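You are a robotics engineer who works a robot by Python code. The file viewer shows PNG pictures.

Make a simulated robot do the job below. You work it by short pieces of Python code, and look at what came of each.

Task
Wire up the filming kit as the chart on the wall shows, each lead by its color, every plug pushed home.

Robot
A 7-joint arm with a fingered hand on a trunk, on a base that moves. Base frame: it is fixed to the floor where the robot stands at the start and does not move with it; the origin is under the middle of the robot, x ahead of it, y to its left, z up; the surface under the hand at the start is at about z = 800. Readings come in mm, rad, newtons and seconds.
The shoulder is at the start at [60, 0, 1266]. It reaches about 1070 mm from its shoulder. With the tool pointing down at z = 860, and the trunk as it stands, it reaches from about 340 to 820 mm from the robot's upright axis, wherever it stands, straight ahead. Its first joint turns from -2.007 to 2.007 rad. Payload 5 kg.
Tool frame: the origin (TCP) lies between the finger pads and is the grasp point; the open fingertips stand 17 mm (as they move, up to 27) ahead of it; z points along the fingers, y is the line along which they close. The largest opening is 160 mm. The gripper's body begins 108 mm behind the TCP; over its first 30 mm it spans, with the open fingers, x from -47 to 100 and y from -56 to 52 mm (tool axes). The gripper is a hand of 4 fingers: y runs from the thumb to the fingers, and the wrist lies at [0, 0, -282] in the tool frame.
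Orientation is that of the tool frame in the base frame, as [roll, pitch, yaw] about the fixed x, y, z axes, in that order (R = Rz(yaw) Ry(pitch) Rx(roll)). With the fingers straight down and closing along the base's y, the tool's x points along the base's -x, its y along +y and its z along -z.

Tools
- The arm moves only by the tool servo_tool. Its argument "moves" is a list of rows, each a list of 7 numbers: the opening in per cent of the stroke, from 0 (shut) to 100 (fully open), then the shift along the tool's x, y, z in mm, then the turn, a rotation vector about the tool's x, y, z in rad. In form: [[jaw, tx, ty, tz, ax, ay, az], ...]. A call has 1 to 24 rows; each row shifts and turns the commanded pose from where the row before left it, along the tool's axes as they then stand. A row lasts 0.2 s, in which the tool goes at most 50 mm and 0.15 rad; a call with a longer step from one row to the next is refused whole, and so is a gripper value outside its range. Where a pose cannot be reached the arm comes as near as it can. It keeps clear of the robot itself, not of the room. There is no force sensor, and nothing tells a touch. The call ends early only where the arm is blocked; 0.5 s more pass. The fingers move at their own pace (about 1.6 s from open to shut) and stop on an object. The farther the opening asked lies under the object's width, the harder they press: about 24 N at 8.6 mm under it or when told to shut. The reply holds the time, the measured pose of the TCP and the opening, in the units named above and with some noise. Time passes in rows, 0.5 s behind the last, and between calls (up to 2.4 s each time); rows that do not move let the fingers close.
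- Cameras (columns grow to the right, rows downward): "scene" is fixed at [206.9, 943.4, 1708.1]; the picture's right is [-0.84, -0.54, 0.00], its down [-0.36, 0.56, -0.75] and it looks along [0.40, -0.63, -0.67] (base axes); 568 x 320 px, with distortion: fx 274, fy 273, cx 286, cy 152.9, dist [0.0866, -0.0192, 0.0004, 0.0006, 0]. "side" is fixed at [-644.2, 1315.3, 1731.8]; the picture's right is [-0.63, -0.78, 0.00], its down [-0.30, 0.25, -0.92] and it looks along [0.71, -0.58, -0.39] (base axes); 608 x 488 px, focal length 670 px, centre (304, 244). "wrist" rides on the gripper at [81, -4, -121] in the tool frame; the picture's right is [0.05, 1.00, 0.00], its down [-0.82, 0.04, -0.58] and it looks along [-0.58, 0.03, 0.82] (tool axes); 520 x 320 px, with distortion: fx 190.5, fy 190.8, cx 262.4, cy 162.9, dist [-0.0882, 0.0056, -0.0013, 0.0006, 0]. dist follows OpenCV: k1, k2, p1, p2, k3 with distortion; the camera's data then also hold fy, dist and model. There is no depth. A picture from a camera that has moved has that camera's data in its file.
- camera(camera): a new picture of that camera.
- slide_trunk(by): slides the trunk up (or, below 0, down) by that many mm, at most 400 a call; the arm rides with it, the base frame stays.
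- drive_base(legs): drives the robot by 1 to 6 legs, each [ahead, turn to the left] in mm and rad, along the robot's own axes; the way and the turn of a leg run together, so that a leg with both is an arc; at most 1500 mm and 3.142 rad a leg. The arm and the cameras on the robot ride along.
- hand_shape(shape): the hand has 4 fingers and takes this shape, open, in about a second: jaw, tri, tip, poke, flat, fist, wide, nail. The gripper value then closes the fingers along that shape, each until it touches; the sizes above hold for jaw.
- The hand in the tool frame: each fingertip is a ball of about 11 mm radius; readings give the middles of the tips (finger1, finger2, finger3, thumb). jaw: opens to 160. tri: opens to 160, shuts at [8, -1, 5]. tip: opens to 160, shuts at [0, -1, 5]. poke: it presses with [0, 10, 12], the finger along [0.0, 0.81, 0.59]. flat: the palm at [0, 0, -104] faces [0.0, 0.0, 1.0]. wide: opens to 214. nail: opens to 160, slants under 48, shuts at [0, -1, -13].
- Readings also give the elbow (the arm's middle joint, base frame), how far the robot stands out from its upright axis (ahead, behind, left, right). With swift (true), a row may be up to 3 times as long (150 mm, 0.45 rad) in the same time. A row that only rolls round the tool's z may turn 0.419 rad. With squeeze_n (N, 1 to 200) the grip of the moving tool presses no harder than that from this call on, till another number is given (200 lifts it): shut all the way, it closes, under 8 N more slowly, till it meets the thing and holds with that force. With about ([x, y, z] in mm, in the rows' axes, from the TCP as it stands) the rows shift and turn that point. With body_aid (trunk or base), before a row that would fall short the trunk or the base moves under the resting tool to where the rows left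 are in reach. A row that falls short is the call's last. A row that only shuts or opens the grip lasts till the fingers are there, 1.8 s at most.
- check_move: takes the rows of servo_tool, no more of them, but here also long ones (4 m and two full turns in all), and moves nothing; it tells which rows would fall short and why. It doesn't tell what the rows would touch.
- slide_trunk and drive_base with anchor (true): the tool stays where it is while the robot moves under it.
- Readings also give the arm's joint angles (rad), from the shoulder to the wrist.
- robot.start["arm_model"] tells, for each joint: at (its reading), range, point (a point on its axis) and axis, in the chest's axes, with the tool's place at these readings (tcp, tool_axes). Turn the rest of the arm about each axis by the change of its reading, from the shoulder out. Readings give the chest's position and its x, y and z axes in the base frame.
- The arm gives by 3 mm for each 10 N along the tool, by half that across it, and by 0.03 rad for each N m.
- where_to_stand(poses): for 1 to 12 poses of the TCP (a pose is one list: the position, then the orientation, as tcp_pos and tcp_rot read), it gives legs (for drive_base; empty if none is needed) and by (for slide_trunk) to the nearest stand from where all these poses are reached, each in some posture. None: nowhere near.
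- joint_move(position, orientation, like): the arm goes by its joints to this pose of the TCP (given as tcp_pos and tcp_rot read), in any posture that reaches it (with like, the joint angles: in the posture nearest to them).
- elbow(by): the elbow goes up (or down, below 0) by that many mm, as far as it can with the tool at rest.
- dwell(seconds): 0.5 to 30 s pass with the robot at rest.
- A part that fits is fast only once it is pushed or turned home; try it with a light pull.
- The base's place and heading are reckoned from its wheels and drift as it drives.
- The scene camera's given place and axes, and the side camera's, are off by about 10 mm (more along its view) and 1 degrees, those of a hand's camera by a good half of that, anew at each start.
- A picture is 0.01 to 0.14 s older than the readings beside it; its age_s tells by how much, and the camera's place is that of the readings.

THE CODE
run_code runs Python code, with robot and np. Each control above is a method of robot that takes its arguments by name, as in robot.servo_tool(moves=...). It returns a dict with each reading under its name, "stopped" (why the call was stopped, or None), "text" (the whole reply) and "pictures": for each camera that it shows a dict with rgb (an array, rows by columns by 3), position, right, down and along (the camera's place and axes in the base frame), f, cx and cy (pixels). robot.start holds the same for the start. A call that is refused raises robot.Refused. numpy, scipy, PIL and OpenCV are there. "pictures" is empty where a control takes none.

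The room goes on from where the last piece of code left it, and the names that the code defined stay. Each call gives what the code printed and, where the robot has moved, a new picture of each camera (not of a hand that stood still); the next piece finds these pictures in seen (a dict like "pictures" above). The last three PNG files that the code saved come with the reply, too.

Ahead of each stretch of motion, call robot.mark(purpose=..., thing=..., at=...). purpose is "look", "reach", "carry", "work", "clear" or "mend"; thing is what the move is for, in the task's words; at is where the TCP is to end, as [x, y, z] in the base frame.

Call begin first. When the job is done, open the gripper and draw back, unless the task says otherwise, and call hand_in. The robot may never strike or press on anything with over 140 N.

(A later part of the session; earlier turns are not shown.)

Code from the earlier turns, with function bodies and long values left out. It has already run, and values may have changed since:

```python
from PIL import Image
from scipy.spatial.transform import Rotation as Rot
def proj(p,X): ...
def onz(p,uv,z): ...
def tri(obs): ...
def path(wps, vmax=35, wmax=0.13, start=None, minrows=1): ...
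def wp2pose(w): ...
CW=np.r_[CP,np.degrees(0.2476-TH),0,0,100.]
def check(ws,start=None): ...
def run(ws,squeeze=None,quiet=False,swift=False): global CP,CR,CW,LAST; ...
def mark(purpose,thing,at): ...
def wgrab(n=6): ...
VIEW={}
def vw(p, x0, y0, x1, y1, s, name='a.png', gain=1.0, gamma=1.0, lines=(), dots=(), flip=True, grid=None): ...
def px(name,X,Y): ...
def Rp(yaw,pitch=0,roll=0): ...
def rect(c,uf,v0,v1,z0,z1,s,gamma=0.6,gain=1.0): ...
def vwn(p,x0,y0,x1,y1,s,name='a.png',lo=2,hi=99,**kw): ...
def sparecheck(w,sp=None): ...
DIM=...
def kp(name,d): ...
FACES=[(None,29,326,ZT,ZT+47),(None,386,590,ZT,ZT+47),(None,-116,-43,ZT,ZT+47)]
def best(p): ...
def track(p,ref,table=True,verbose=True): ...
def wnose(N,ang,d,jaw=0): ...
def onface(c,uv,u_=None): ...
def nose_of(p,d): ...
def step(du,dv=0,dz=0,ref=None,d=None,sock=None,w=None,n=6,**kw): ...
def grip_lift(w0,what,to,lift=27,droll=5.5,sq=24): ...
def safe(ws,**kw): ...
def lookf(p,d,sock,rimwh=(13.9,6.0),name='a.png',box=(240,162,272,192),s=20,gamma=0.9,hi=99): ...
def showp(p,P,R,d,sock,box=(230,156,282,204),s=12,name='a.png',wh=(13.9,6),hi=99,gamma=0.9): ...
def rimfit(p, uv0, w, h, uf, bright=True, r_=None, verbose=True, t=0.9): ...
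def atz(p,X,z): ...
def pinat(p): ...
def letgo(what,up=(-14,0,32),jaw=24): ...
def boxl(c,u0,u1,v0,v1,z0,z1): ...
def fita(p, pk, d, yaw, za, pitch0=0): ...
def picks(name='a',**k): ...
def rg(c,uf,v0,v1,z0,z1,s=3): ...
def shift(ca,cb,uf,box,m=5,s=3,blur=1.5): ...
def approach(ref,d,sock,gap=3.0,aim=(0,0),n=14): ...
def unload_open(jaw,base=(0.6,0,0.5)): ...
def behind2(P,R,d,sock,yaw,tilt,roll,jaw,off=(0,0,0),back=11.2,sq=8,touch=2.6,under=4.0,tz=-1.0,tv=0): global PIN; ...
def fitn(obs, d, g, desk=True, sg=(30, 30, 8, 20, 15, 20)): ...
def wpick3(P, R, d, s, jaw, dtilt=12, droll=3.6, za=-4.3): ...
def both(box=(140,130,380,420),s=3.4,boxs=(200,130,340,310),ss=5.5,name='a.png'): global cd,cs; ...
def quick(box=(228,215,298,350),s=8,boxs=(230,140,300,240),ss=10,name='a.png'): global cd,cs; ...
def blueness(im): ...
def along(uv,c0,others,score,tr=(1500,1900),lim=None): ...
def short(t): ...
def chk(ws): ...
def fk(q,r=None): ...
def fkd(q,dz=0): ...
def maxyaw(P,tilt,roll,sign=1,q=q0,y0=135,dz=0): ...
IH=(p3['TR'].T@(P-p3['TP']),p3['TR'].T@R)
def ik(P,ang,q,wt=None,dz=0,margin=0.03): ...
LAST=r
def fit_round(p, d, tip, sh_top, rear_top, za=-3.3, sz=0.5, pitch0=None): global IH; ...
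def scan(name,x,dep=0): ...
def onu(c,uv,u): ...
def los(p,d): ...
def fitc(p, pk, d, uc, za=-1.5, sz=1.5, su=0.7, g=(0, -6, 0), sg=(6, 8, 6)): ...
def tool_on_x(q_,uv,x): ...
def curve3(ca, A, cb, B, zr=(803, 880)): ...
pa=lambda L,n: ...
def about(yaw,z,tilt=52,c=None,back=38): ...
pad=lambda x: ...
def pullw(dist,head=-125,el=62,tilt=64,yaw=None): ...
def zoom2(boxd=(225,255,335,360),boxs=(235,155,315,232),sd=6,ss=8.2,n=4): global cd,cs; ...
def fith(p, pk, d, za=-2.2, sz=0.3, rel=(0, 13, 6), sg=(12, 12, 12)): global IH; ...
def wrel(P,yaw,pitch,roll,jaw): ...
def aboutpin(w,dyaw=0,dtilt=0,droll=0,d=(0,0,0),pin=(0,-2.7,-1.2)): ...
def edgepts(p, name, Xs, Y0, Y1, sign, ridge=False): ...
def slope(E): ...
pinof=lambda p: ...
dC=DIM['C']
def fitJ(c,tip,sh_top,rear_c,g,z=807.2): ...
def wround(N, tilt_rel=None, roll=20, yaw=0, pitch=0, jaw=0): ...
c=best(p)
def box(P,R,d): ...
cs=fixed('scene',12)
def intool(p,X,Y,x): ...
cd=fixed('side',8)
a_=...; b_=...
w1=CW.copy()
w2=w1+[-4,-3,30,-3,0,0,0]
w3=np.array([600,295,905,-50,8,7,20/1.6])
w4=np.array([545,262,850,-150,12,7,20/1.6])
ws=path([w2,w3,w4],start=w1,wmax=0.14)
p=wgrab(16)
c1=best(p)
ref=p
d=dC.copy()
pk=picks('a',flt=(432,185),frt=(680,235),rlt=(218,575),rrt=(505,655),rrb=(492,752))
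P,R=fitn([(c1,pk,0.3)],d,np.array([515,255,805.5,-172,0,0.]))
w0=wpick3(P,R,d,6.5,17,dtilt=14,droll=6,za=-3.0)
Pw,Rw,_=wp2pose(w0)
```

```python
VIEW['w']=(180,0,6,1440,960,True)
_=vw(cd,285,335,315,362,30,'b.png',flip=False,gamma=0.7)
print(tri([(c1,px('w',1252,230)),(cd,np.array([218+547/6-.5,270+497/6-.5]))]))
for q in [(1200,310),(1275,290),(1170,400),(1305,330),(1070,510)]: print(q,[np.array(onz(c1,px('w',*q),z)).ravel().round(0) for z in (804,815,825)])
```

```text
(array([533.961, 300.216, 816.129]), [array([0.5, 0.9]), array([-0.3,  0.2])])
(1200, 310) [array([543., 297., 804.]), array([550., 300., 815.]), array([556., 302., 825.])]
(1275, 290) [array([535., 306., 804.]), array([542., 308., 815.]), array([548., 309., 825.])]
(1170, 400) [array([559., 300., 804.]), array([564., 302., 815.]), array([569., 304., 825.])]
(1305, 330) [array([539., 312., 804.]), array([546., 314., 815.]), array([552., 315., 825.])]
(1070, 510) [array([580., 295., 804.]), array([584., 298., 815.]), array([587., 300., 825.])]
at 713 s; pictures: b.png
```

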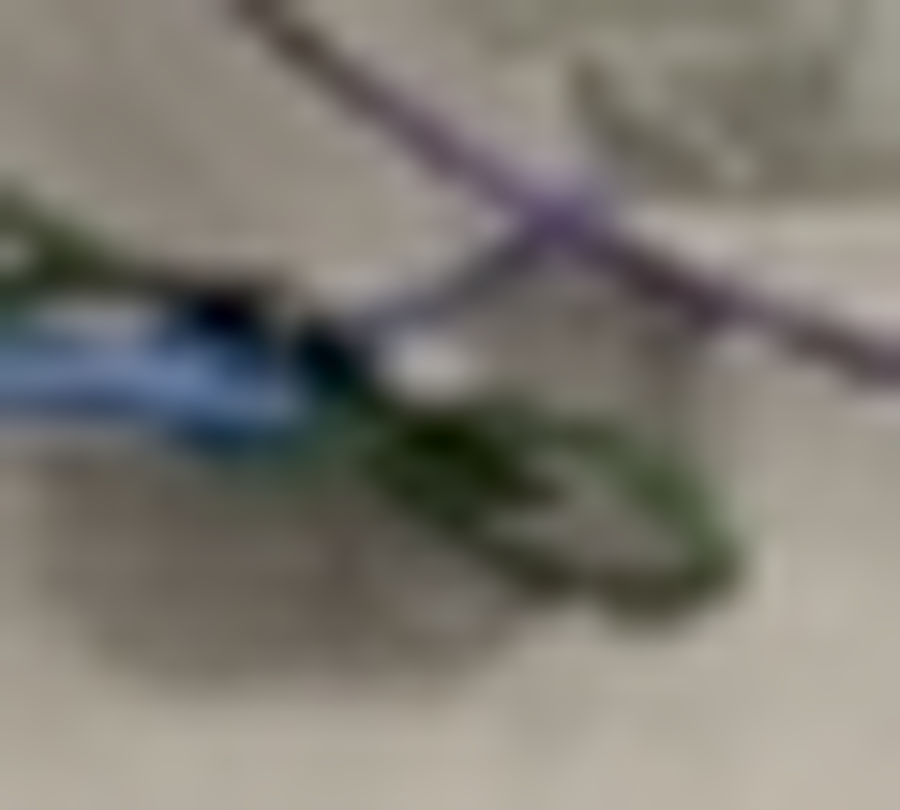

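```python
Rq=Rp(-166,0,0); w0=wpick3(P,Rq,d,6.0,17,dtilt=19,droll=6.5,za=-3.0); 
Pm=P-R[:,0]*(d[0]-6.0); w0[:2]+=(Pm-(P-Rq[:,0]*(d[0]-6.0)))[:2]; w0[2]=802.6
off=np.r_[0.6*(p['tcp']-p['CP'])]; print(w0.round(1),off, sparecheck(w0))
wa=w0+np.r_[Rq[:,0]*7+[0,0,20],0,0,0,1]; wb=w0+np.r_[Rq[:,0]*6+[0,0,6],0,0,0,0]; wc=w0+[0,0,2.5,0,0,0,0]
ws=path([wa,wb,wc],vmax=14); print(short(check(ws)),len(ws))
mark('reach','purple plug',w0); r=safe(ws)
p=wgrab(12); c2=best(p)
_=vwn(p,236,136,282,190,18,'a.png',gamma=0.8); _=vw(p,150,60,400,220,5,'b.png',gamma=0.8)
```

```text
[ 532.7  253.7  802.6 -166.    19.     6.5   10.6] [ 1.111 -1.522  1.26 ] [array([539. , 131.1, 839.2]), array([593.5, 144.1, 817.9])]
ok 6
t 714.3 cmd [ 532.7  253.7  805.1 -166.    19.     6.5   10.6] err [ 1.1 -1.3  0.2] [-0.11  0.07  0.12] w 17.6 q [ 0.82  1.83  1.26  1.9  -2.42  2.05  1.82] tips [-0.2, 19.3, -12.2] [0.7, -20.3, -14.2]
at 715 s; pictures: scene, wrist, side, a.png, b.png
```

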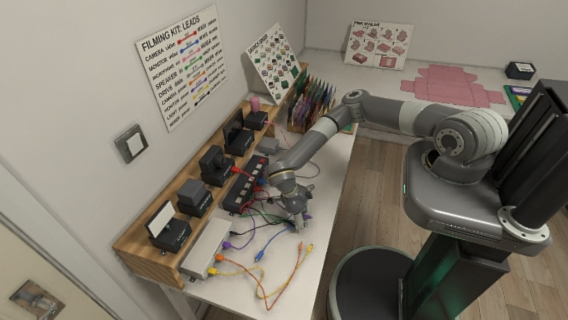

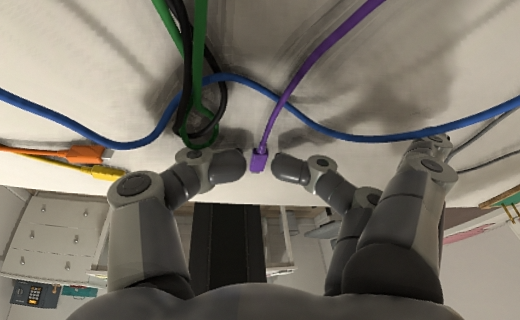

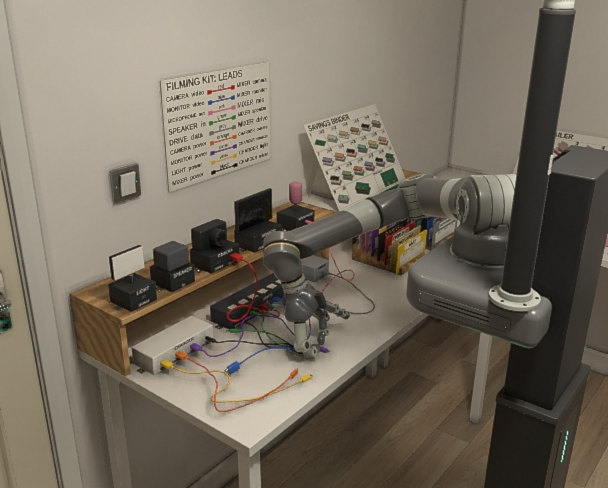

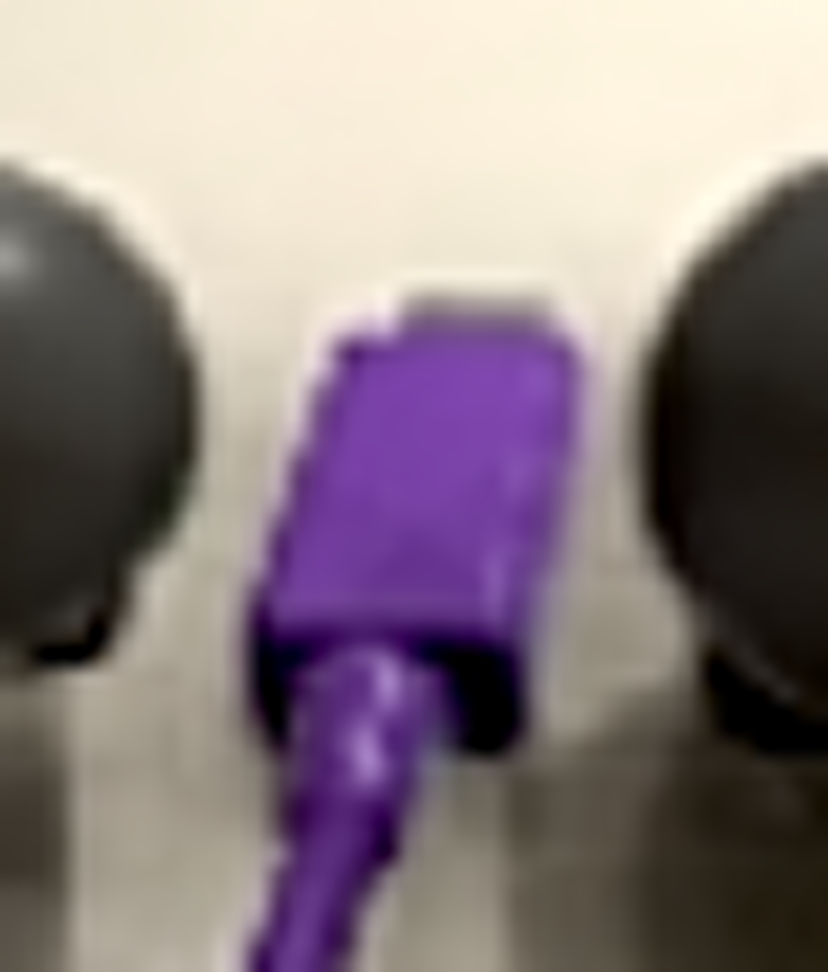

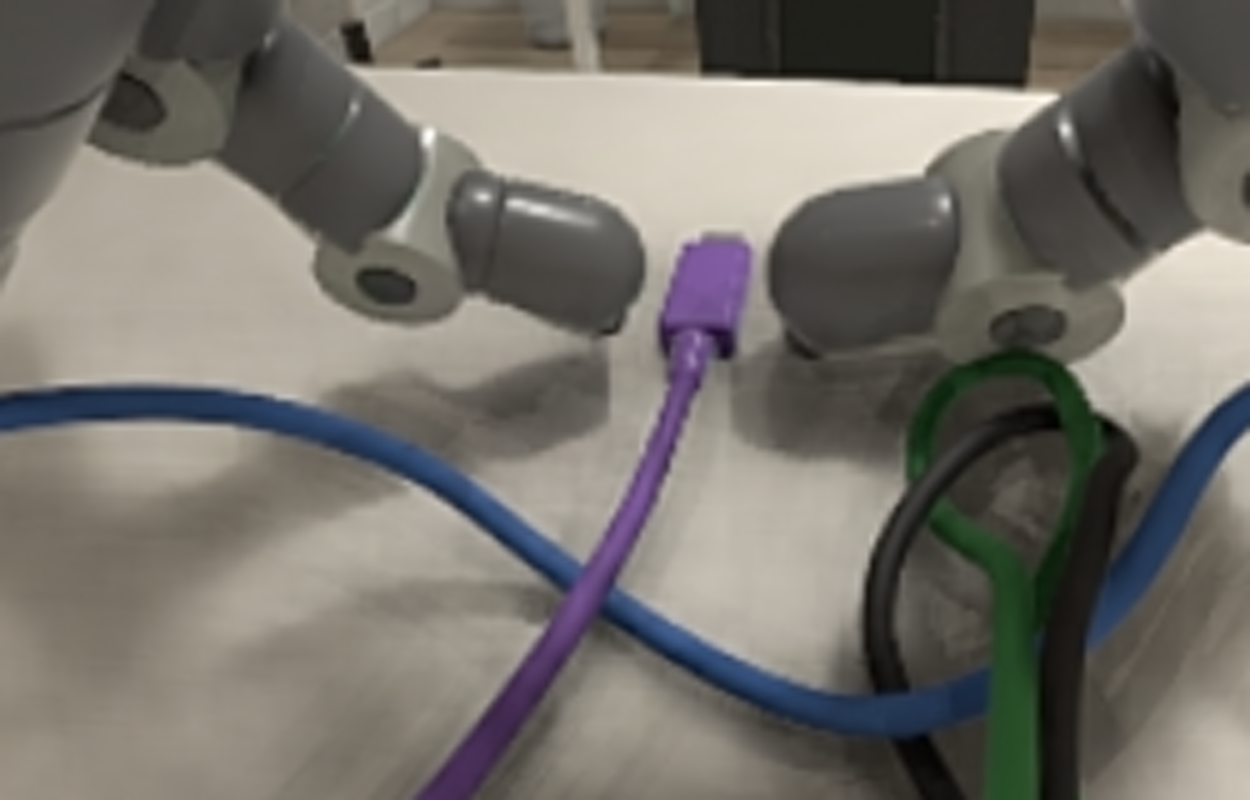

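```python
pk2=picks('a',flt=(335,322),frt=(582,335),rlt=(248,615),rrt=(522,638),rrb=(520,757))
P2,R2=fitn([(c2,pk2,0.3)],d,np.array([515,253,805.5,-169,0,0.]))
TP,TR=p['TP'],p['TR']; rear=P2-R2[:,0]*d[0]; print('rear in tool',(TR.T@(rear-TP)).round(1),'shoulder',(TR.T@(P2-TP)).round(1),TP)
P3,R3=fitn([(c1,pk,0.3),(c2,pk2,0.3)],d,np.array([515,253,805.5,-169,0,0.]),desk=False)
```

```text
shoulder [516.8 251.4 805.9] ang [-171.4   -2.2    4.2] rear [541.3 255.1 806.8] cost 1.0
rear in tool [ 7.3  0.1 -4.2] shoulder [-15.8  -2.3   4.4] [533.219 253.018 805.2  ]
shoulder [510.9 249.7 801.7] ang [-171.     0.2    3.9] rear [535.4 253.6 801.6] cost 50.1
at 715 s; pictures: none, as the robot has not moved
```

```python
for cc,kk,PP,RR in ((c1,pk,P,R),(c2,pk2,P2,R2)):
    print({k:(proj(cc,PP+RR@kp(k,d))-uv).round(2) for k,uv in kk.items()})
track(p,ref); c2=best(p); print(p['tcp']-p['CP'], ref['tcp']-ref['CP'])
P3,R3=fitn([(c1,pk,0.3),(c2,pk2,0.3)],d,np.array([515,253,805.5,-169,0,0.]),desk=False)
```

```text
{'flt': array([0.19, 0.23]), 'frt': array([-0.11, -0.36]), 'rlt': array([-0.2, -0.1]), 'rrt': array([ 0.34, -0.01]), 'rrb': array([-0.23,  0.22])}
{'flt': array([0.03, 0.11]), 'frt': array([-0.03, -0.17]), 'rlt': array([ 0.25, -0.08]), 'rrt': array([-0.21, -0.12]), 'rrb': array([-0.16,  0.25])}
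track: too few
[ 1.137 -1.328  0.2  ] [ 1.852 -2.537  2.1  ]
shoulder [509.  248.7 799.1] ang [-171.3    1.2    4. ] rear [533.5 252.5 798.6] cost 32.3
at 715 s; pictures: none, as the robot has not moved
```

```python
w0=CW.copy(); w0[2]=802.5; w0[3]=-168
run([w0],quiet=True)
r=grip_lift(w0,'purple plug',[799,140,985],lift=30,droll=3,sq=10)
p=wgrab(12); c2=best(p)
_=vwn(p,236,136,282,190,18,'a.png',gamma=0.8); _=vw(p,150,60,400,220,5,'b.png',gamma=0.8)
```

```text
t 719.3 cmd [ 532.7  253.7  802.5 -168.    19.     6.5    0. ] err [ 2.6 -1.7  2.2] [-0.04  0.03 -0.02] w 4.9 q [ 0.83  1.84  1.27  1.89 -2.42  2.05  1.84] tips [-0.6, 13.0, -11.1] [-0.9, -16.0, -14.0]
t 720.6 cmd [ 532.7  253.7  832.5 -168.    19.     9.5    0. ] err [ 2.8 -1.4  2.6] [ 0.28 -0.18 -0.12] w 4.0 q [ 0.8   1.79  1.3   1.93 -2.41  2.12  1.86] tips [-0.6, 13.0, -11.1] [-0.9, -16.0, -14.0]
at 721 s; pictures: scene, wrist, side, a.png, b.png
```

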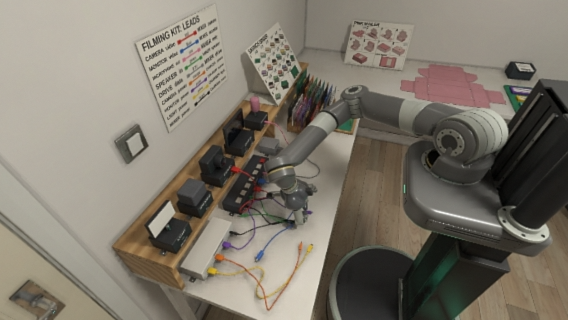

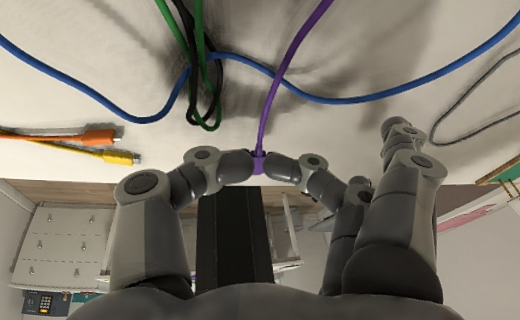

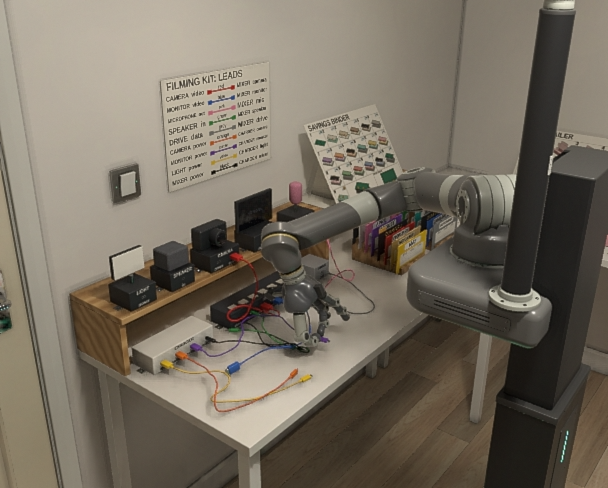

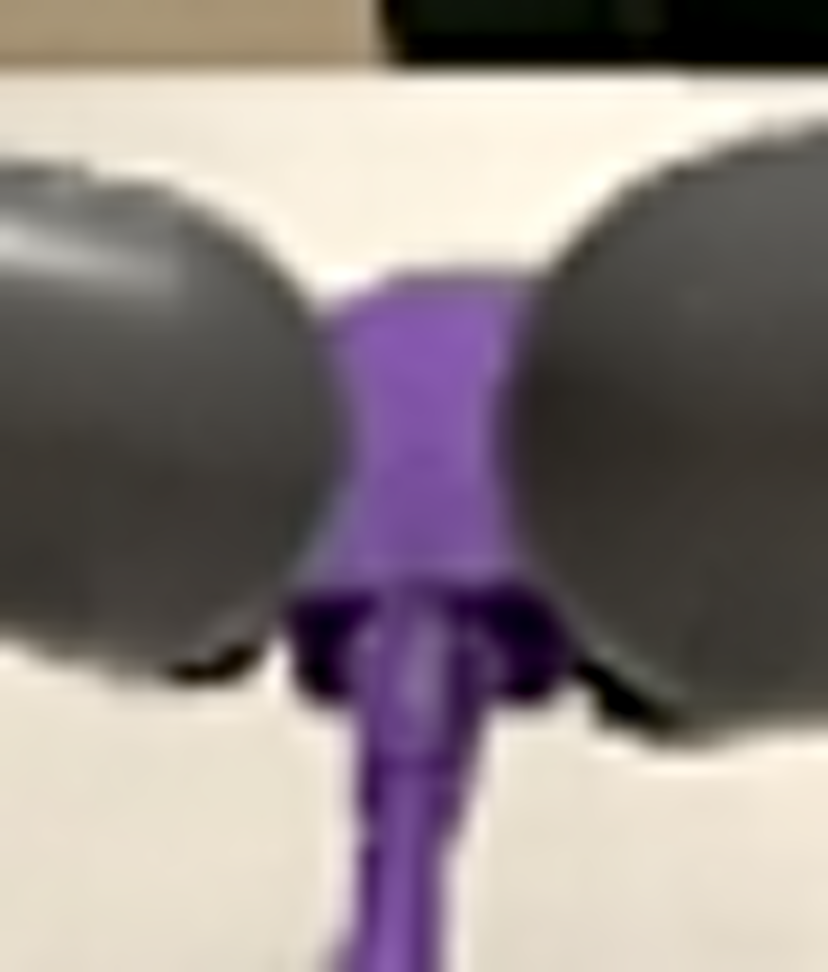

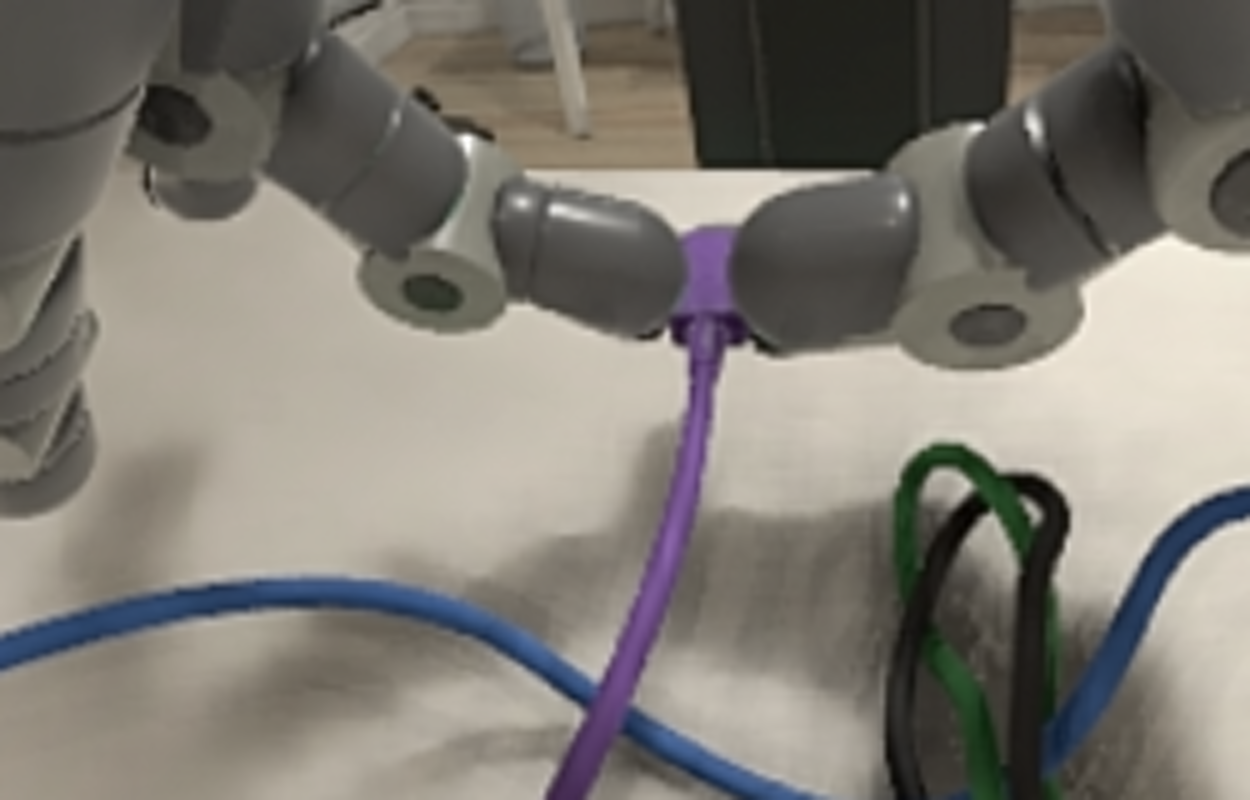

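```python
pk=picks('a',rlt=(282,598),rrt=(572,588),rlb=(292,708),rrb=(570,698),fct=(440,272))
try: kp('fct',d)
except Exception as e: print(e); pk.pop('fct')
x=fith(p,pk,d,za=-0.5,rel=(0,19,4),sg=(3,8,6))
showp(p,p['TP']+p['TR']@IH[0],p['TP']*0+p['TR']@IH[1],d,np.array([824,139,985.]),box=(240,142,278,186),s=16)
PN=np.array([0,-1.5,-1.0])
wt=wnose([824.4-9,139.5,985.5],[9,0,0],d); print(wt.round(1), sparecheck(wt), LAST['fingertips'])
```

```text
shoulder [-20.12  -1.42   5.45] nose [-27.79  -1.34   7.73] hand ang [-0.6 16.5  5.5] cost 1.5 fat 0.44 [ 0.  -0.3  0.6 -0.8 -0.2  1.  -0.6  0.4  0.2 -0.4]
[786.7 136.6 985.1   8.4  16.5   5.5   0. ] [array([802.3, 234.7, 999. ]), array([743.8, 233.8, 984.4])] [[30.0, 101.8, 2.1], [-0.6, 13.0, -11.1], [-29.9, 95.6, 3.9], [-0.9, -16.0, -14.0]]
at 721 s; pictures: a.png
```

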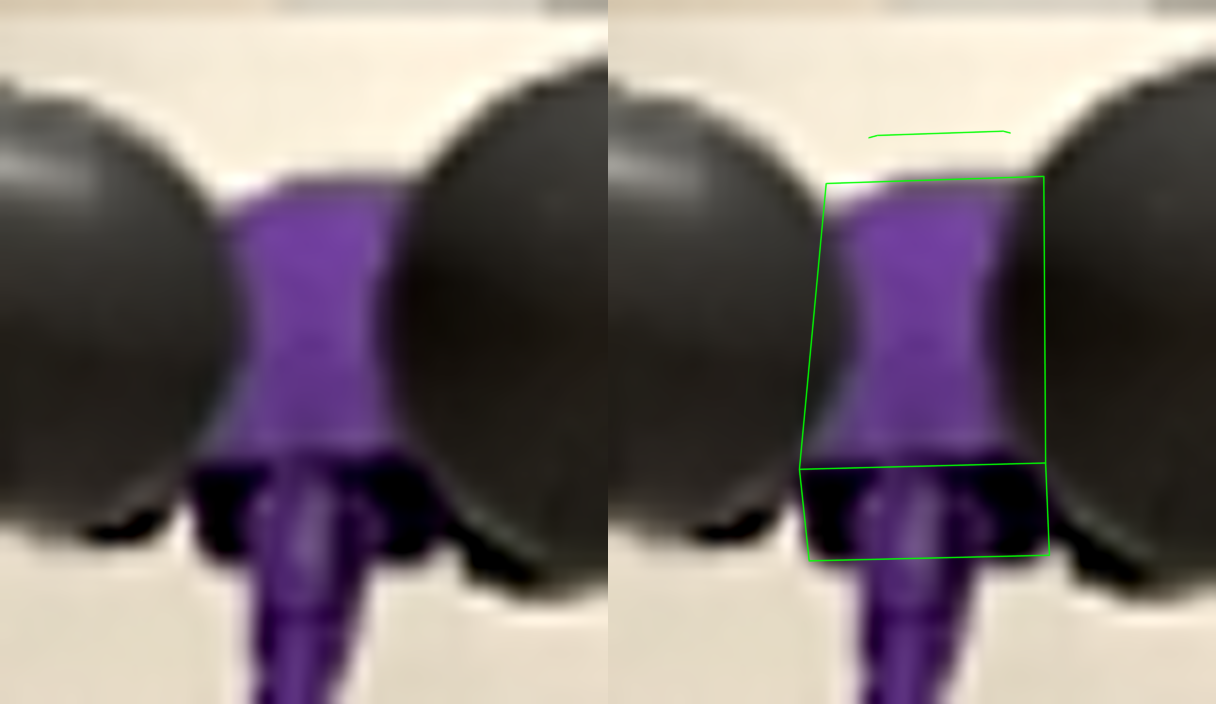

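```python
pk=picks('a',rlt=(190,468),rrt=(445,460),rlb=(198,562),rrb=(445,553),fct=(325,200))
x=fith(p,pk,d,za=-0.5,rel=(0,20,4),sg=(3,8,4))
wt=wnose([824.4-13,139.0,984.5],[9.5,0,0],d); print(wt.round(1))
W=[[540,240,890,-155,19,8,0],[565,210,945,-125,18,7,0],[620,160,980,-75,18,6,0],[690,135,990,-25,19,5,0],[745,133,988,3,wt[4],wt[5],0],wt]
ws=path(W,vmax=30,wmax=0.12); print(short(check(ws)),len(ws))
mark('carry','purple plug',wt); r=safe(ws)
p=wgrab(24); c2=best(p)
_=vwn(p,236,140,282,200,16,'a.png',gamma=0.8); quick((200,220,330,380),5,(225,140,325,250),7,'b.png')
```

```text
shoulder [-19.56  -1.37   6.67] nose [-27.07  -1.24   9.41] hand ang [-0.9 20.   5.2] cost 0.6 fat 0.34 [ 0.   0.4  0.3  0.2 -0.1 -0.1 -0.3 -0.6  0.1  0.1]
[782.9 136.  984.2   8.6  20.    5.2   0. ]
ok 28
t 723.8 cmd [615.4 162.7 978.7 -78.8  18.    6.1   0. ] err [ 2.5 -0.2  0.5] [-0.24 -0.16  0.03] w 4.0 q [ 1.    1.29  1.36  2.19 -2.26  1.75  0.5 ] tips [-0.6, 13.0, -11.1] [-0.9, -16.0, -14.0]
t 727.1 cmd [782.9 136.  984.2   8.6  20.    5.2   0. ] err [ 1.9 -0.9  1.4] [ 0.12 -0.53 -0.09] w 4.0 q [ 1.08  1.36  1.35  1.77 -1.83  1.13 -1.3 ] tips [-0.6, 13.0, -11.1] [-0.9, -16.0, -14.0]
at 727 s; pictures: scene, wrist, side, a.png, b.png
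```

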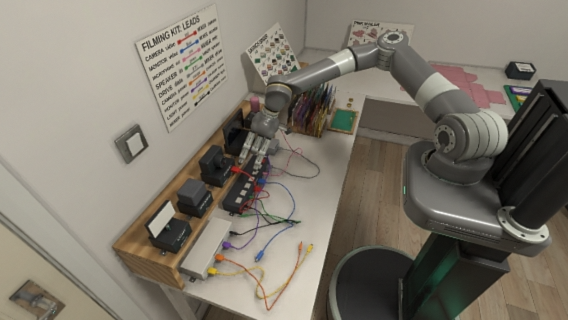

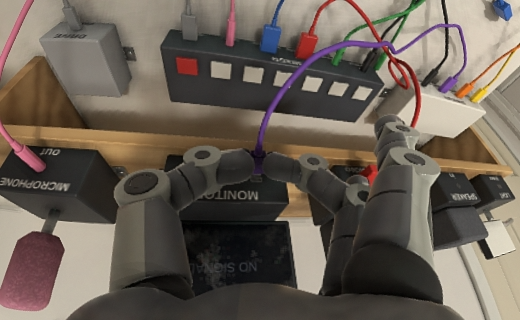

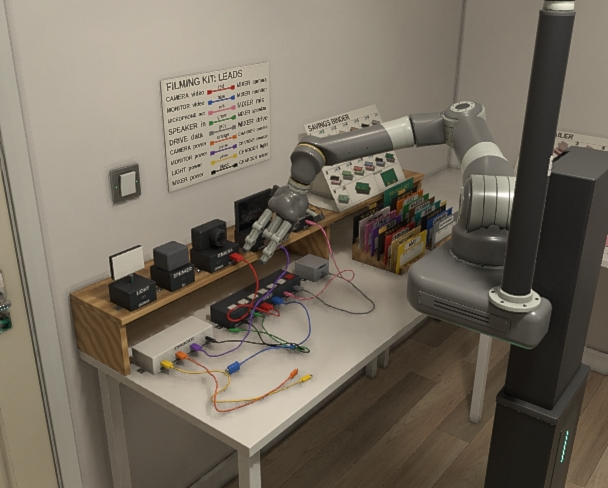

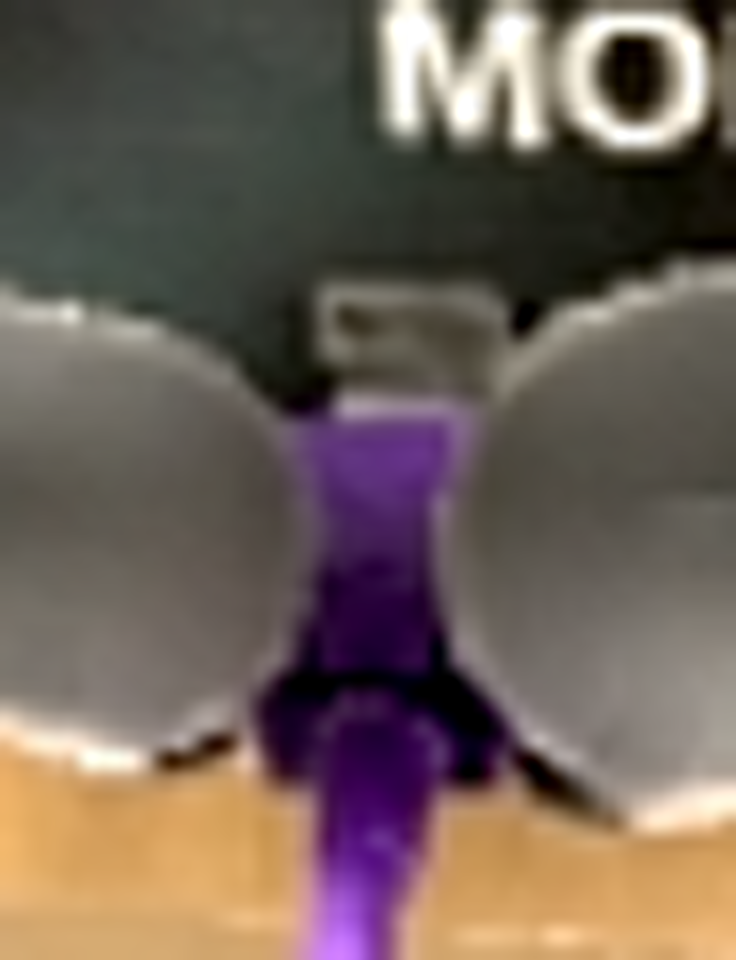

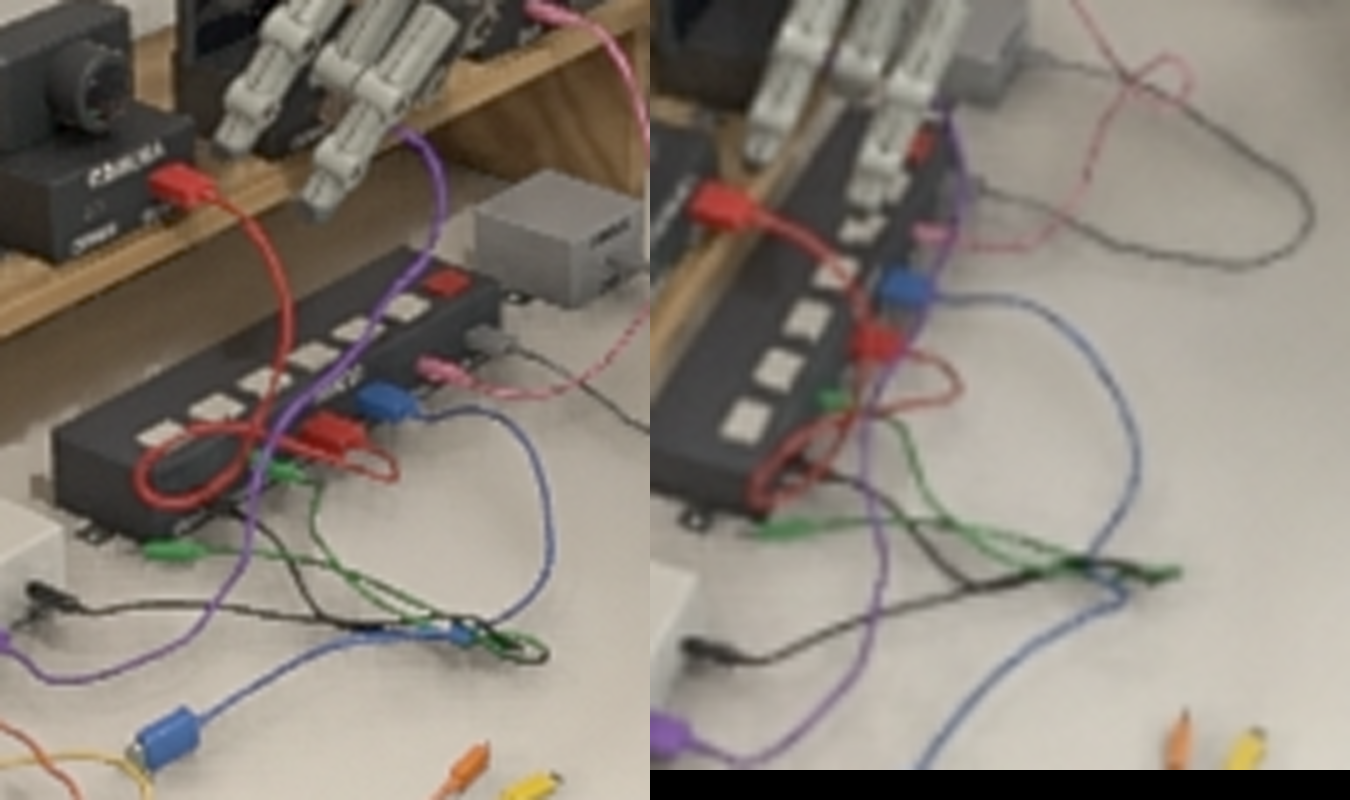

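```python
ref=p; ref0=p; PS=[p]
_=vwn(p,244,162,270,188,32,'a.png',gamma=0.7,hi=97)
print(onface(c2,px('a',430,0)*0+np.array([255.8,179.0]),824.4))
X=rimfit(p,np.array([255.8,179.0]),9.8,4.2,824.4)
```

```text
[824.518 139.729 983.141]
socket [824.52 139.65 983.42] size [10.79  3.78] score 11.4
at 727 s; pictures: a.png
```

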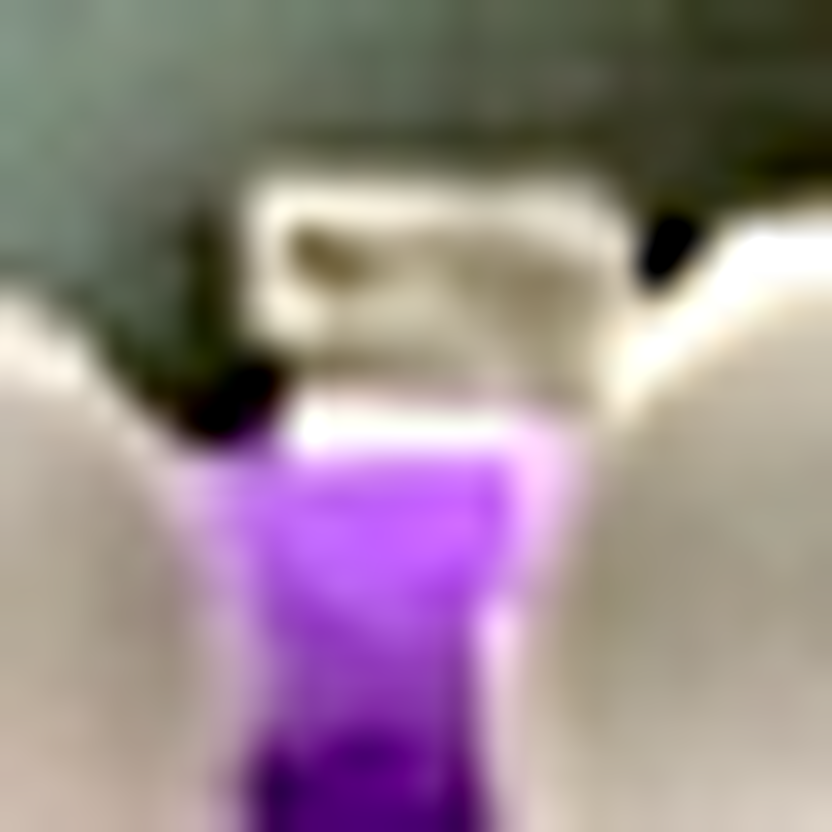

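```python
print(c['position'],c2['position'],FACES)
for uu in (821,824.4):
    a=rect(c,uu,45,185,955,1020,6,gamma=0.7); b=rect(c2,uu,45,185,955,1020,6,gamma=0.7)
    nz=lambda a: np.clip(a.astype(float)*1.5,0,255).astype(np.uint8)
    Image.fromarray(np.vstack([nz(a),nz(b)])).save('a.png' if uu==821 else 'b.png')
```

```text
[ 568.491  252.323 1044.023] [ 661.82   106.725 1075.21 ] [(774.8, 29, 326, np.float64(802.4203536061987), np.float64(849.4203536061987)), (774.8, 390, 594, np.float64(802.4203536061987), np.float64(849.4203536061987)), (None, -116, -43, np.float64(802.4203536061987), np.float64(849.4203536061987)), (824.4, 526, 600, 963, 1010), (824.4, 401, 475, 963, 1010), (824.4, 236, 343, 963, 1010), (824.4, 55, 172, 963, 1010), (824.4, -100, -15, 963, 1010)]
at 727 s; pictures: a.png, b.png
```

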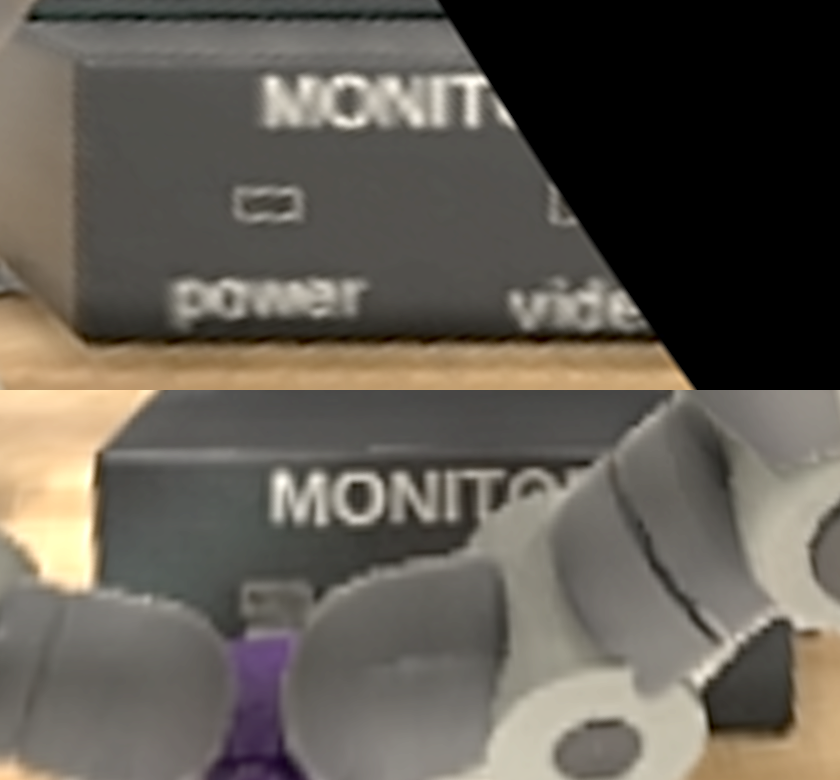

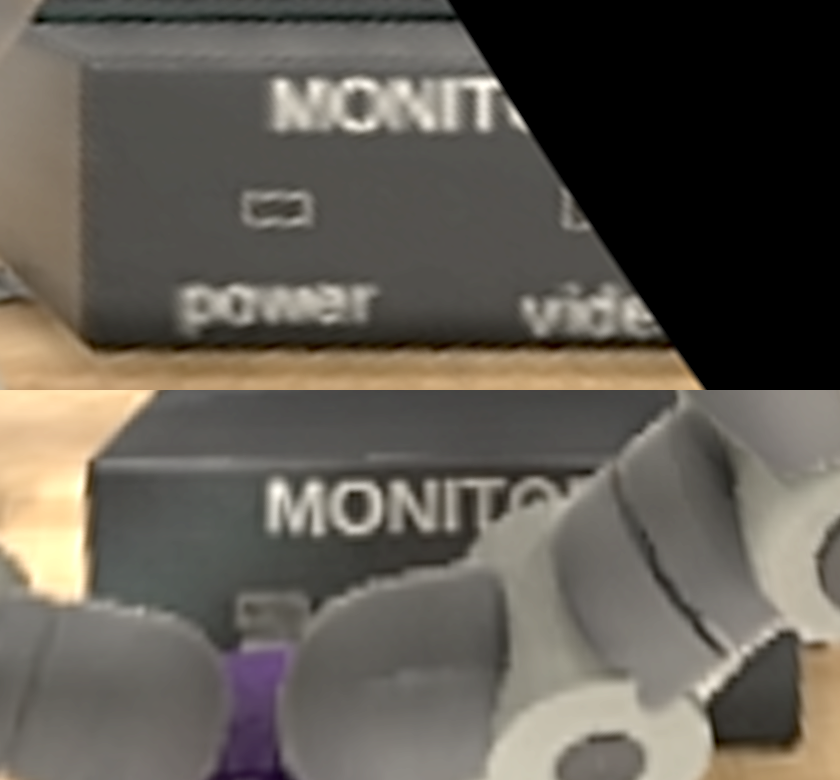

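```python
sock=onface(c2,proj(c2,X),822.9); print(sock, nose_of(p,d))
for i,F in enumerate(FACES):
    if F[0]==824.4 and F[1]==55: FACES[i]=(822.9,)+tuple(F[1:])
mark('work','purple plug',CW+[17,0,0,0,0,0,0])
p=step(0,ref=ref,d=d,sock=sock,w=[CW+[2,0.4,-0.3,0,0,0,0],CW+[4,0.8,-0.6,0,0,0,0]],n=24,squeeze=16)
c2=best(p); _=vwn(p,242,142,274,186,24,'a.png',gamma=0.7,hi=97)
```

```text
[823.019 139.343 984.264] [812.34  138.497 985.389]
lag [0.8  0.09 0.44] rot [-0.08 -0.   -0.15] nose-sock [-6.81  0.47  0.07] w 3.5 [-0.6, 13.0, -11.1] [-0.1, -15.7, -12.6]
at 728 s; pictures: scene, wrist, side, a.png
```

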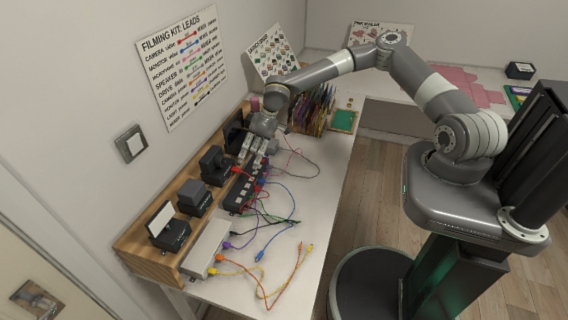

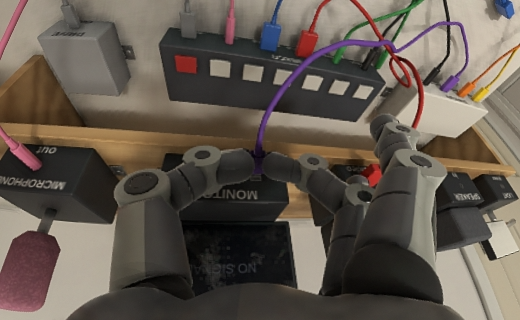

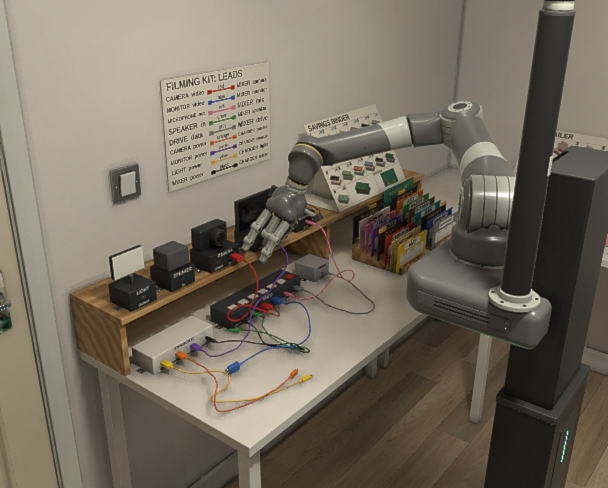

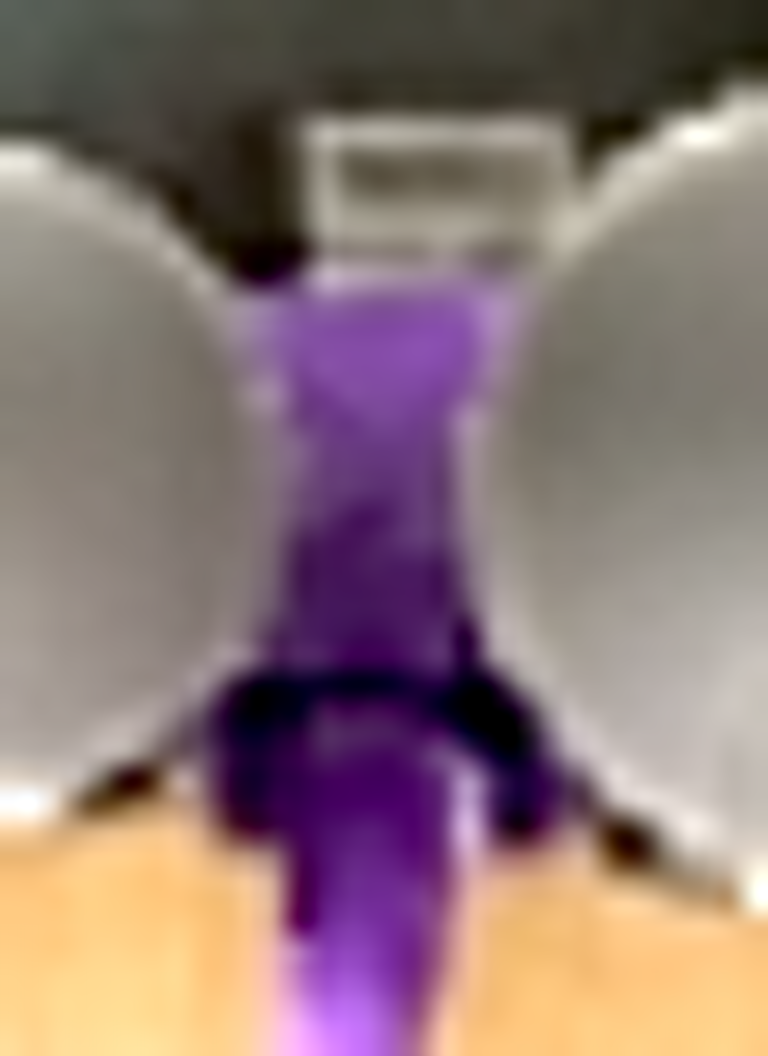

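```python
pk=picks('a',rlt=(196,675),rrt=(562,672),rlb=(205,848),rrb=(562,845),fct=(400,292))
x=fith(p,pk,d,za=-0.3,rel=(0,20,4),sg=(3,8,4))
print(nose_of(p,d)-sock, Rot.from_matrix(p['TR']@IH[1]).as_euler('ZYX',degrees=True).round(1)*[1,-1,1])
lookf(p,d,sock,(10.2,4.0),box=(242,146,274,186),s=20,gamma=0.7,hi=97)
g=p['img'].mean(2); np.set_printoptions(linewidth=200); print(g[168:184,249:266][::-1,::-1].round().astype(int))
print(sparecheck(CW))
```

```text
shoulder [-19.91  -1.63   7.03] nose [-27.4   -1.61   9.84] hand ang [-0.1 20.5  4.2] cost 7.6 fat -0.1 [ 0.1 -1.7  0.1 -1.8 -0.   2.1 -0.1  1.9  0.  -0.8]
[-6.306  0.201 -0.247] [ 8.6 -0.5  0.9]
[[22 22 22 22 21 20 20 20 20 20 20 20 20 20 20 19 19]
 [21 21 21 21 20 19 17 18 19 18 19 18 18 18 19 20 19]
 [20 19 18 18 21 22 20 21 23 21 22 21 21 23 23 22 18]
 [19 17 15 18 29 50 48 50 49 47 46 43 46 48 44 34 16]
 [17 17 14 16 25 41 31 30 32 31 30 32 34 36 38 39 19]
 [17 16 15 15 24 43 30 25 25 28 27 28 31 32 35 40 32]
 [16 16 15 15 24 46 40 36 35 37 37 37 36 35 39 48 48]
 [16 15 15 14 21 44 46 45 44 44 47 46 41 39 44 54 54]
 [22 14 12 12 14 34 37 38 36 37 43 36 31 32 39 48 41]
 [46 24 14 15 26 52 50 47 44 43 43 39 35 38 41 39 35]
 [42 40 38 35 34 41 39 36 36 38 38 41 46 44 39 34 33]
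 [36 42 43 40 37 36 35 35 35 37 38 39 47 43 35 33 32]
 [32 37 39 38 36 36 36 36 37 39 38 37 43 39 33 32 32]
 [31 33 37 39 33 36 36 36 37 37 36 36 42 37 31 31 31]
 [32 33 41 43 31 31 35 35 35 34 33 38 38 34 31 31 32]
 [32 32 36 37 30 30 30 33 33 31 33 45 40 33 31 32 32]]
[array([802. , 233.2, 998.2]), array([746. , 227.2, 978.3])]
at 728 s; pictures: a.png
```

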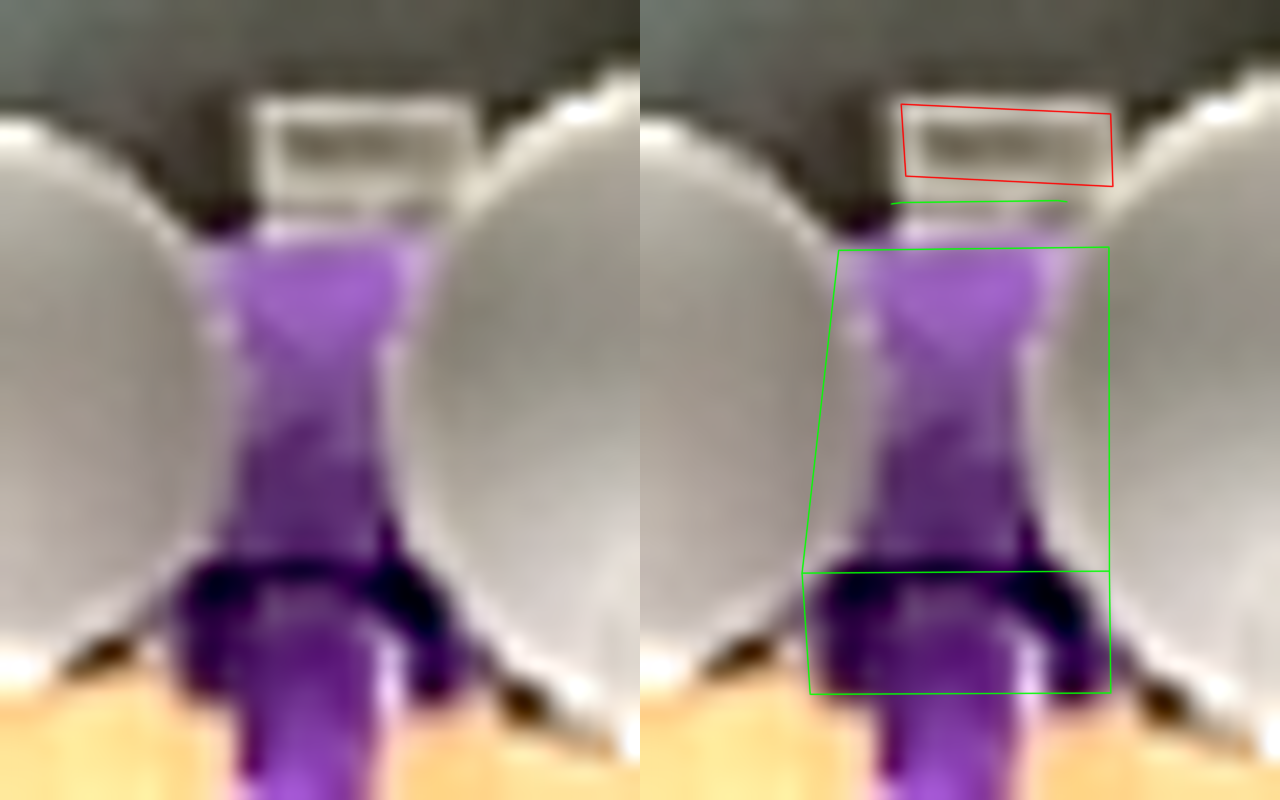

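```python
lag0=p['TP']-p['CP']
N=sock+[-2.2,-0.45,0.1]; w=wnose(N-lag0,[10.3,0,0.3],d); print(w.round(1),CW.round(1))
p=step(0,ref=ref,d=d,sock=sock,w=[(CW+w)/2,w],n=24)
lookf(p,d,sock,(10.2,4.0),box=(242,146,274,186),s=20,gamma=0.7,hi=97)
g=p['img'].mean(2); print(g[168:182,249:266][::-1,::-1].round().astype(int))
```

```text
[791.1 135.3 983.7  10.2  20.5   4.5   0. ] [786.9 136.8 983.6   8.6  20.    5.2   0. ]
lag [ 1.25 -0.19  0.06] rot [ 0.19 -0.12  0.1 ] nose-sock [-1.76 -0.69 -0.2 ] w 3.5 [-0.6, 13.0, -11.1] [-0.1, -15.7, -12.6]
[[17 17 16 15 15 17 16 16 16 17 16 16 15 17 16 17 17]
 [16 15 15 14 13 12 11 11 12 12 11 12 13 14 16 15 15]
 [15 14 14 14 13 11  9 10 12 11  8  8  8  9 11 10 13]
 [14 13 22 31 33 32 31 31 31 29 27 28 26 21 15 12 28]
 [12 12 25 38 38 37 36 36 35 33 30 29 28 27 22 23 47]
 [12 11 23 33 29 29 29 28 27 26 23 21 20 27 33 39 54]
 [21 11 21 33 32 35 36 35 34 33 32 29 25 31 42 49 42]
 [48 23 19 35 48 46 44 42 40 42 41 37 34 37 41 39 36]
 [44 40 38 38 40 38 37 37 37 39 40 39 39 40 38 35 34]
 [38 43 44 39 37 36 37 37 38 39 41 41 43 40 35 33 33]
 [34 39 41 38 36 38 39 39 39 41 42 41 43 38 32 32 32]
 [33 35 40 40 34 38 39 39 39 41 40 41 40 35 31 31 31]
 [33 34 43 45 34 34 37 38 38 38 37 40 37 33 31 31 31]
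 [34 33 38 38 31 32 32 34 36 35 35 44 37 32 31 31 32]]
at 729 s; pictures: scene, wrist, side, a.png
```

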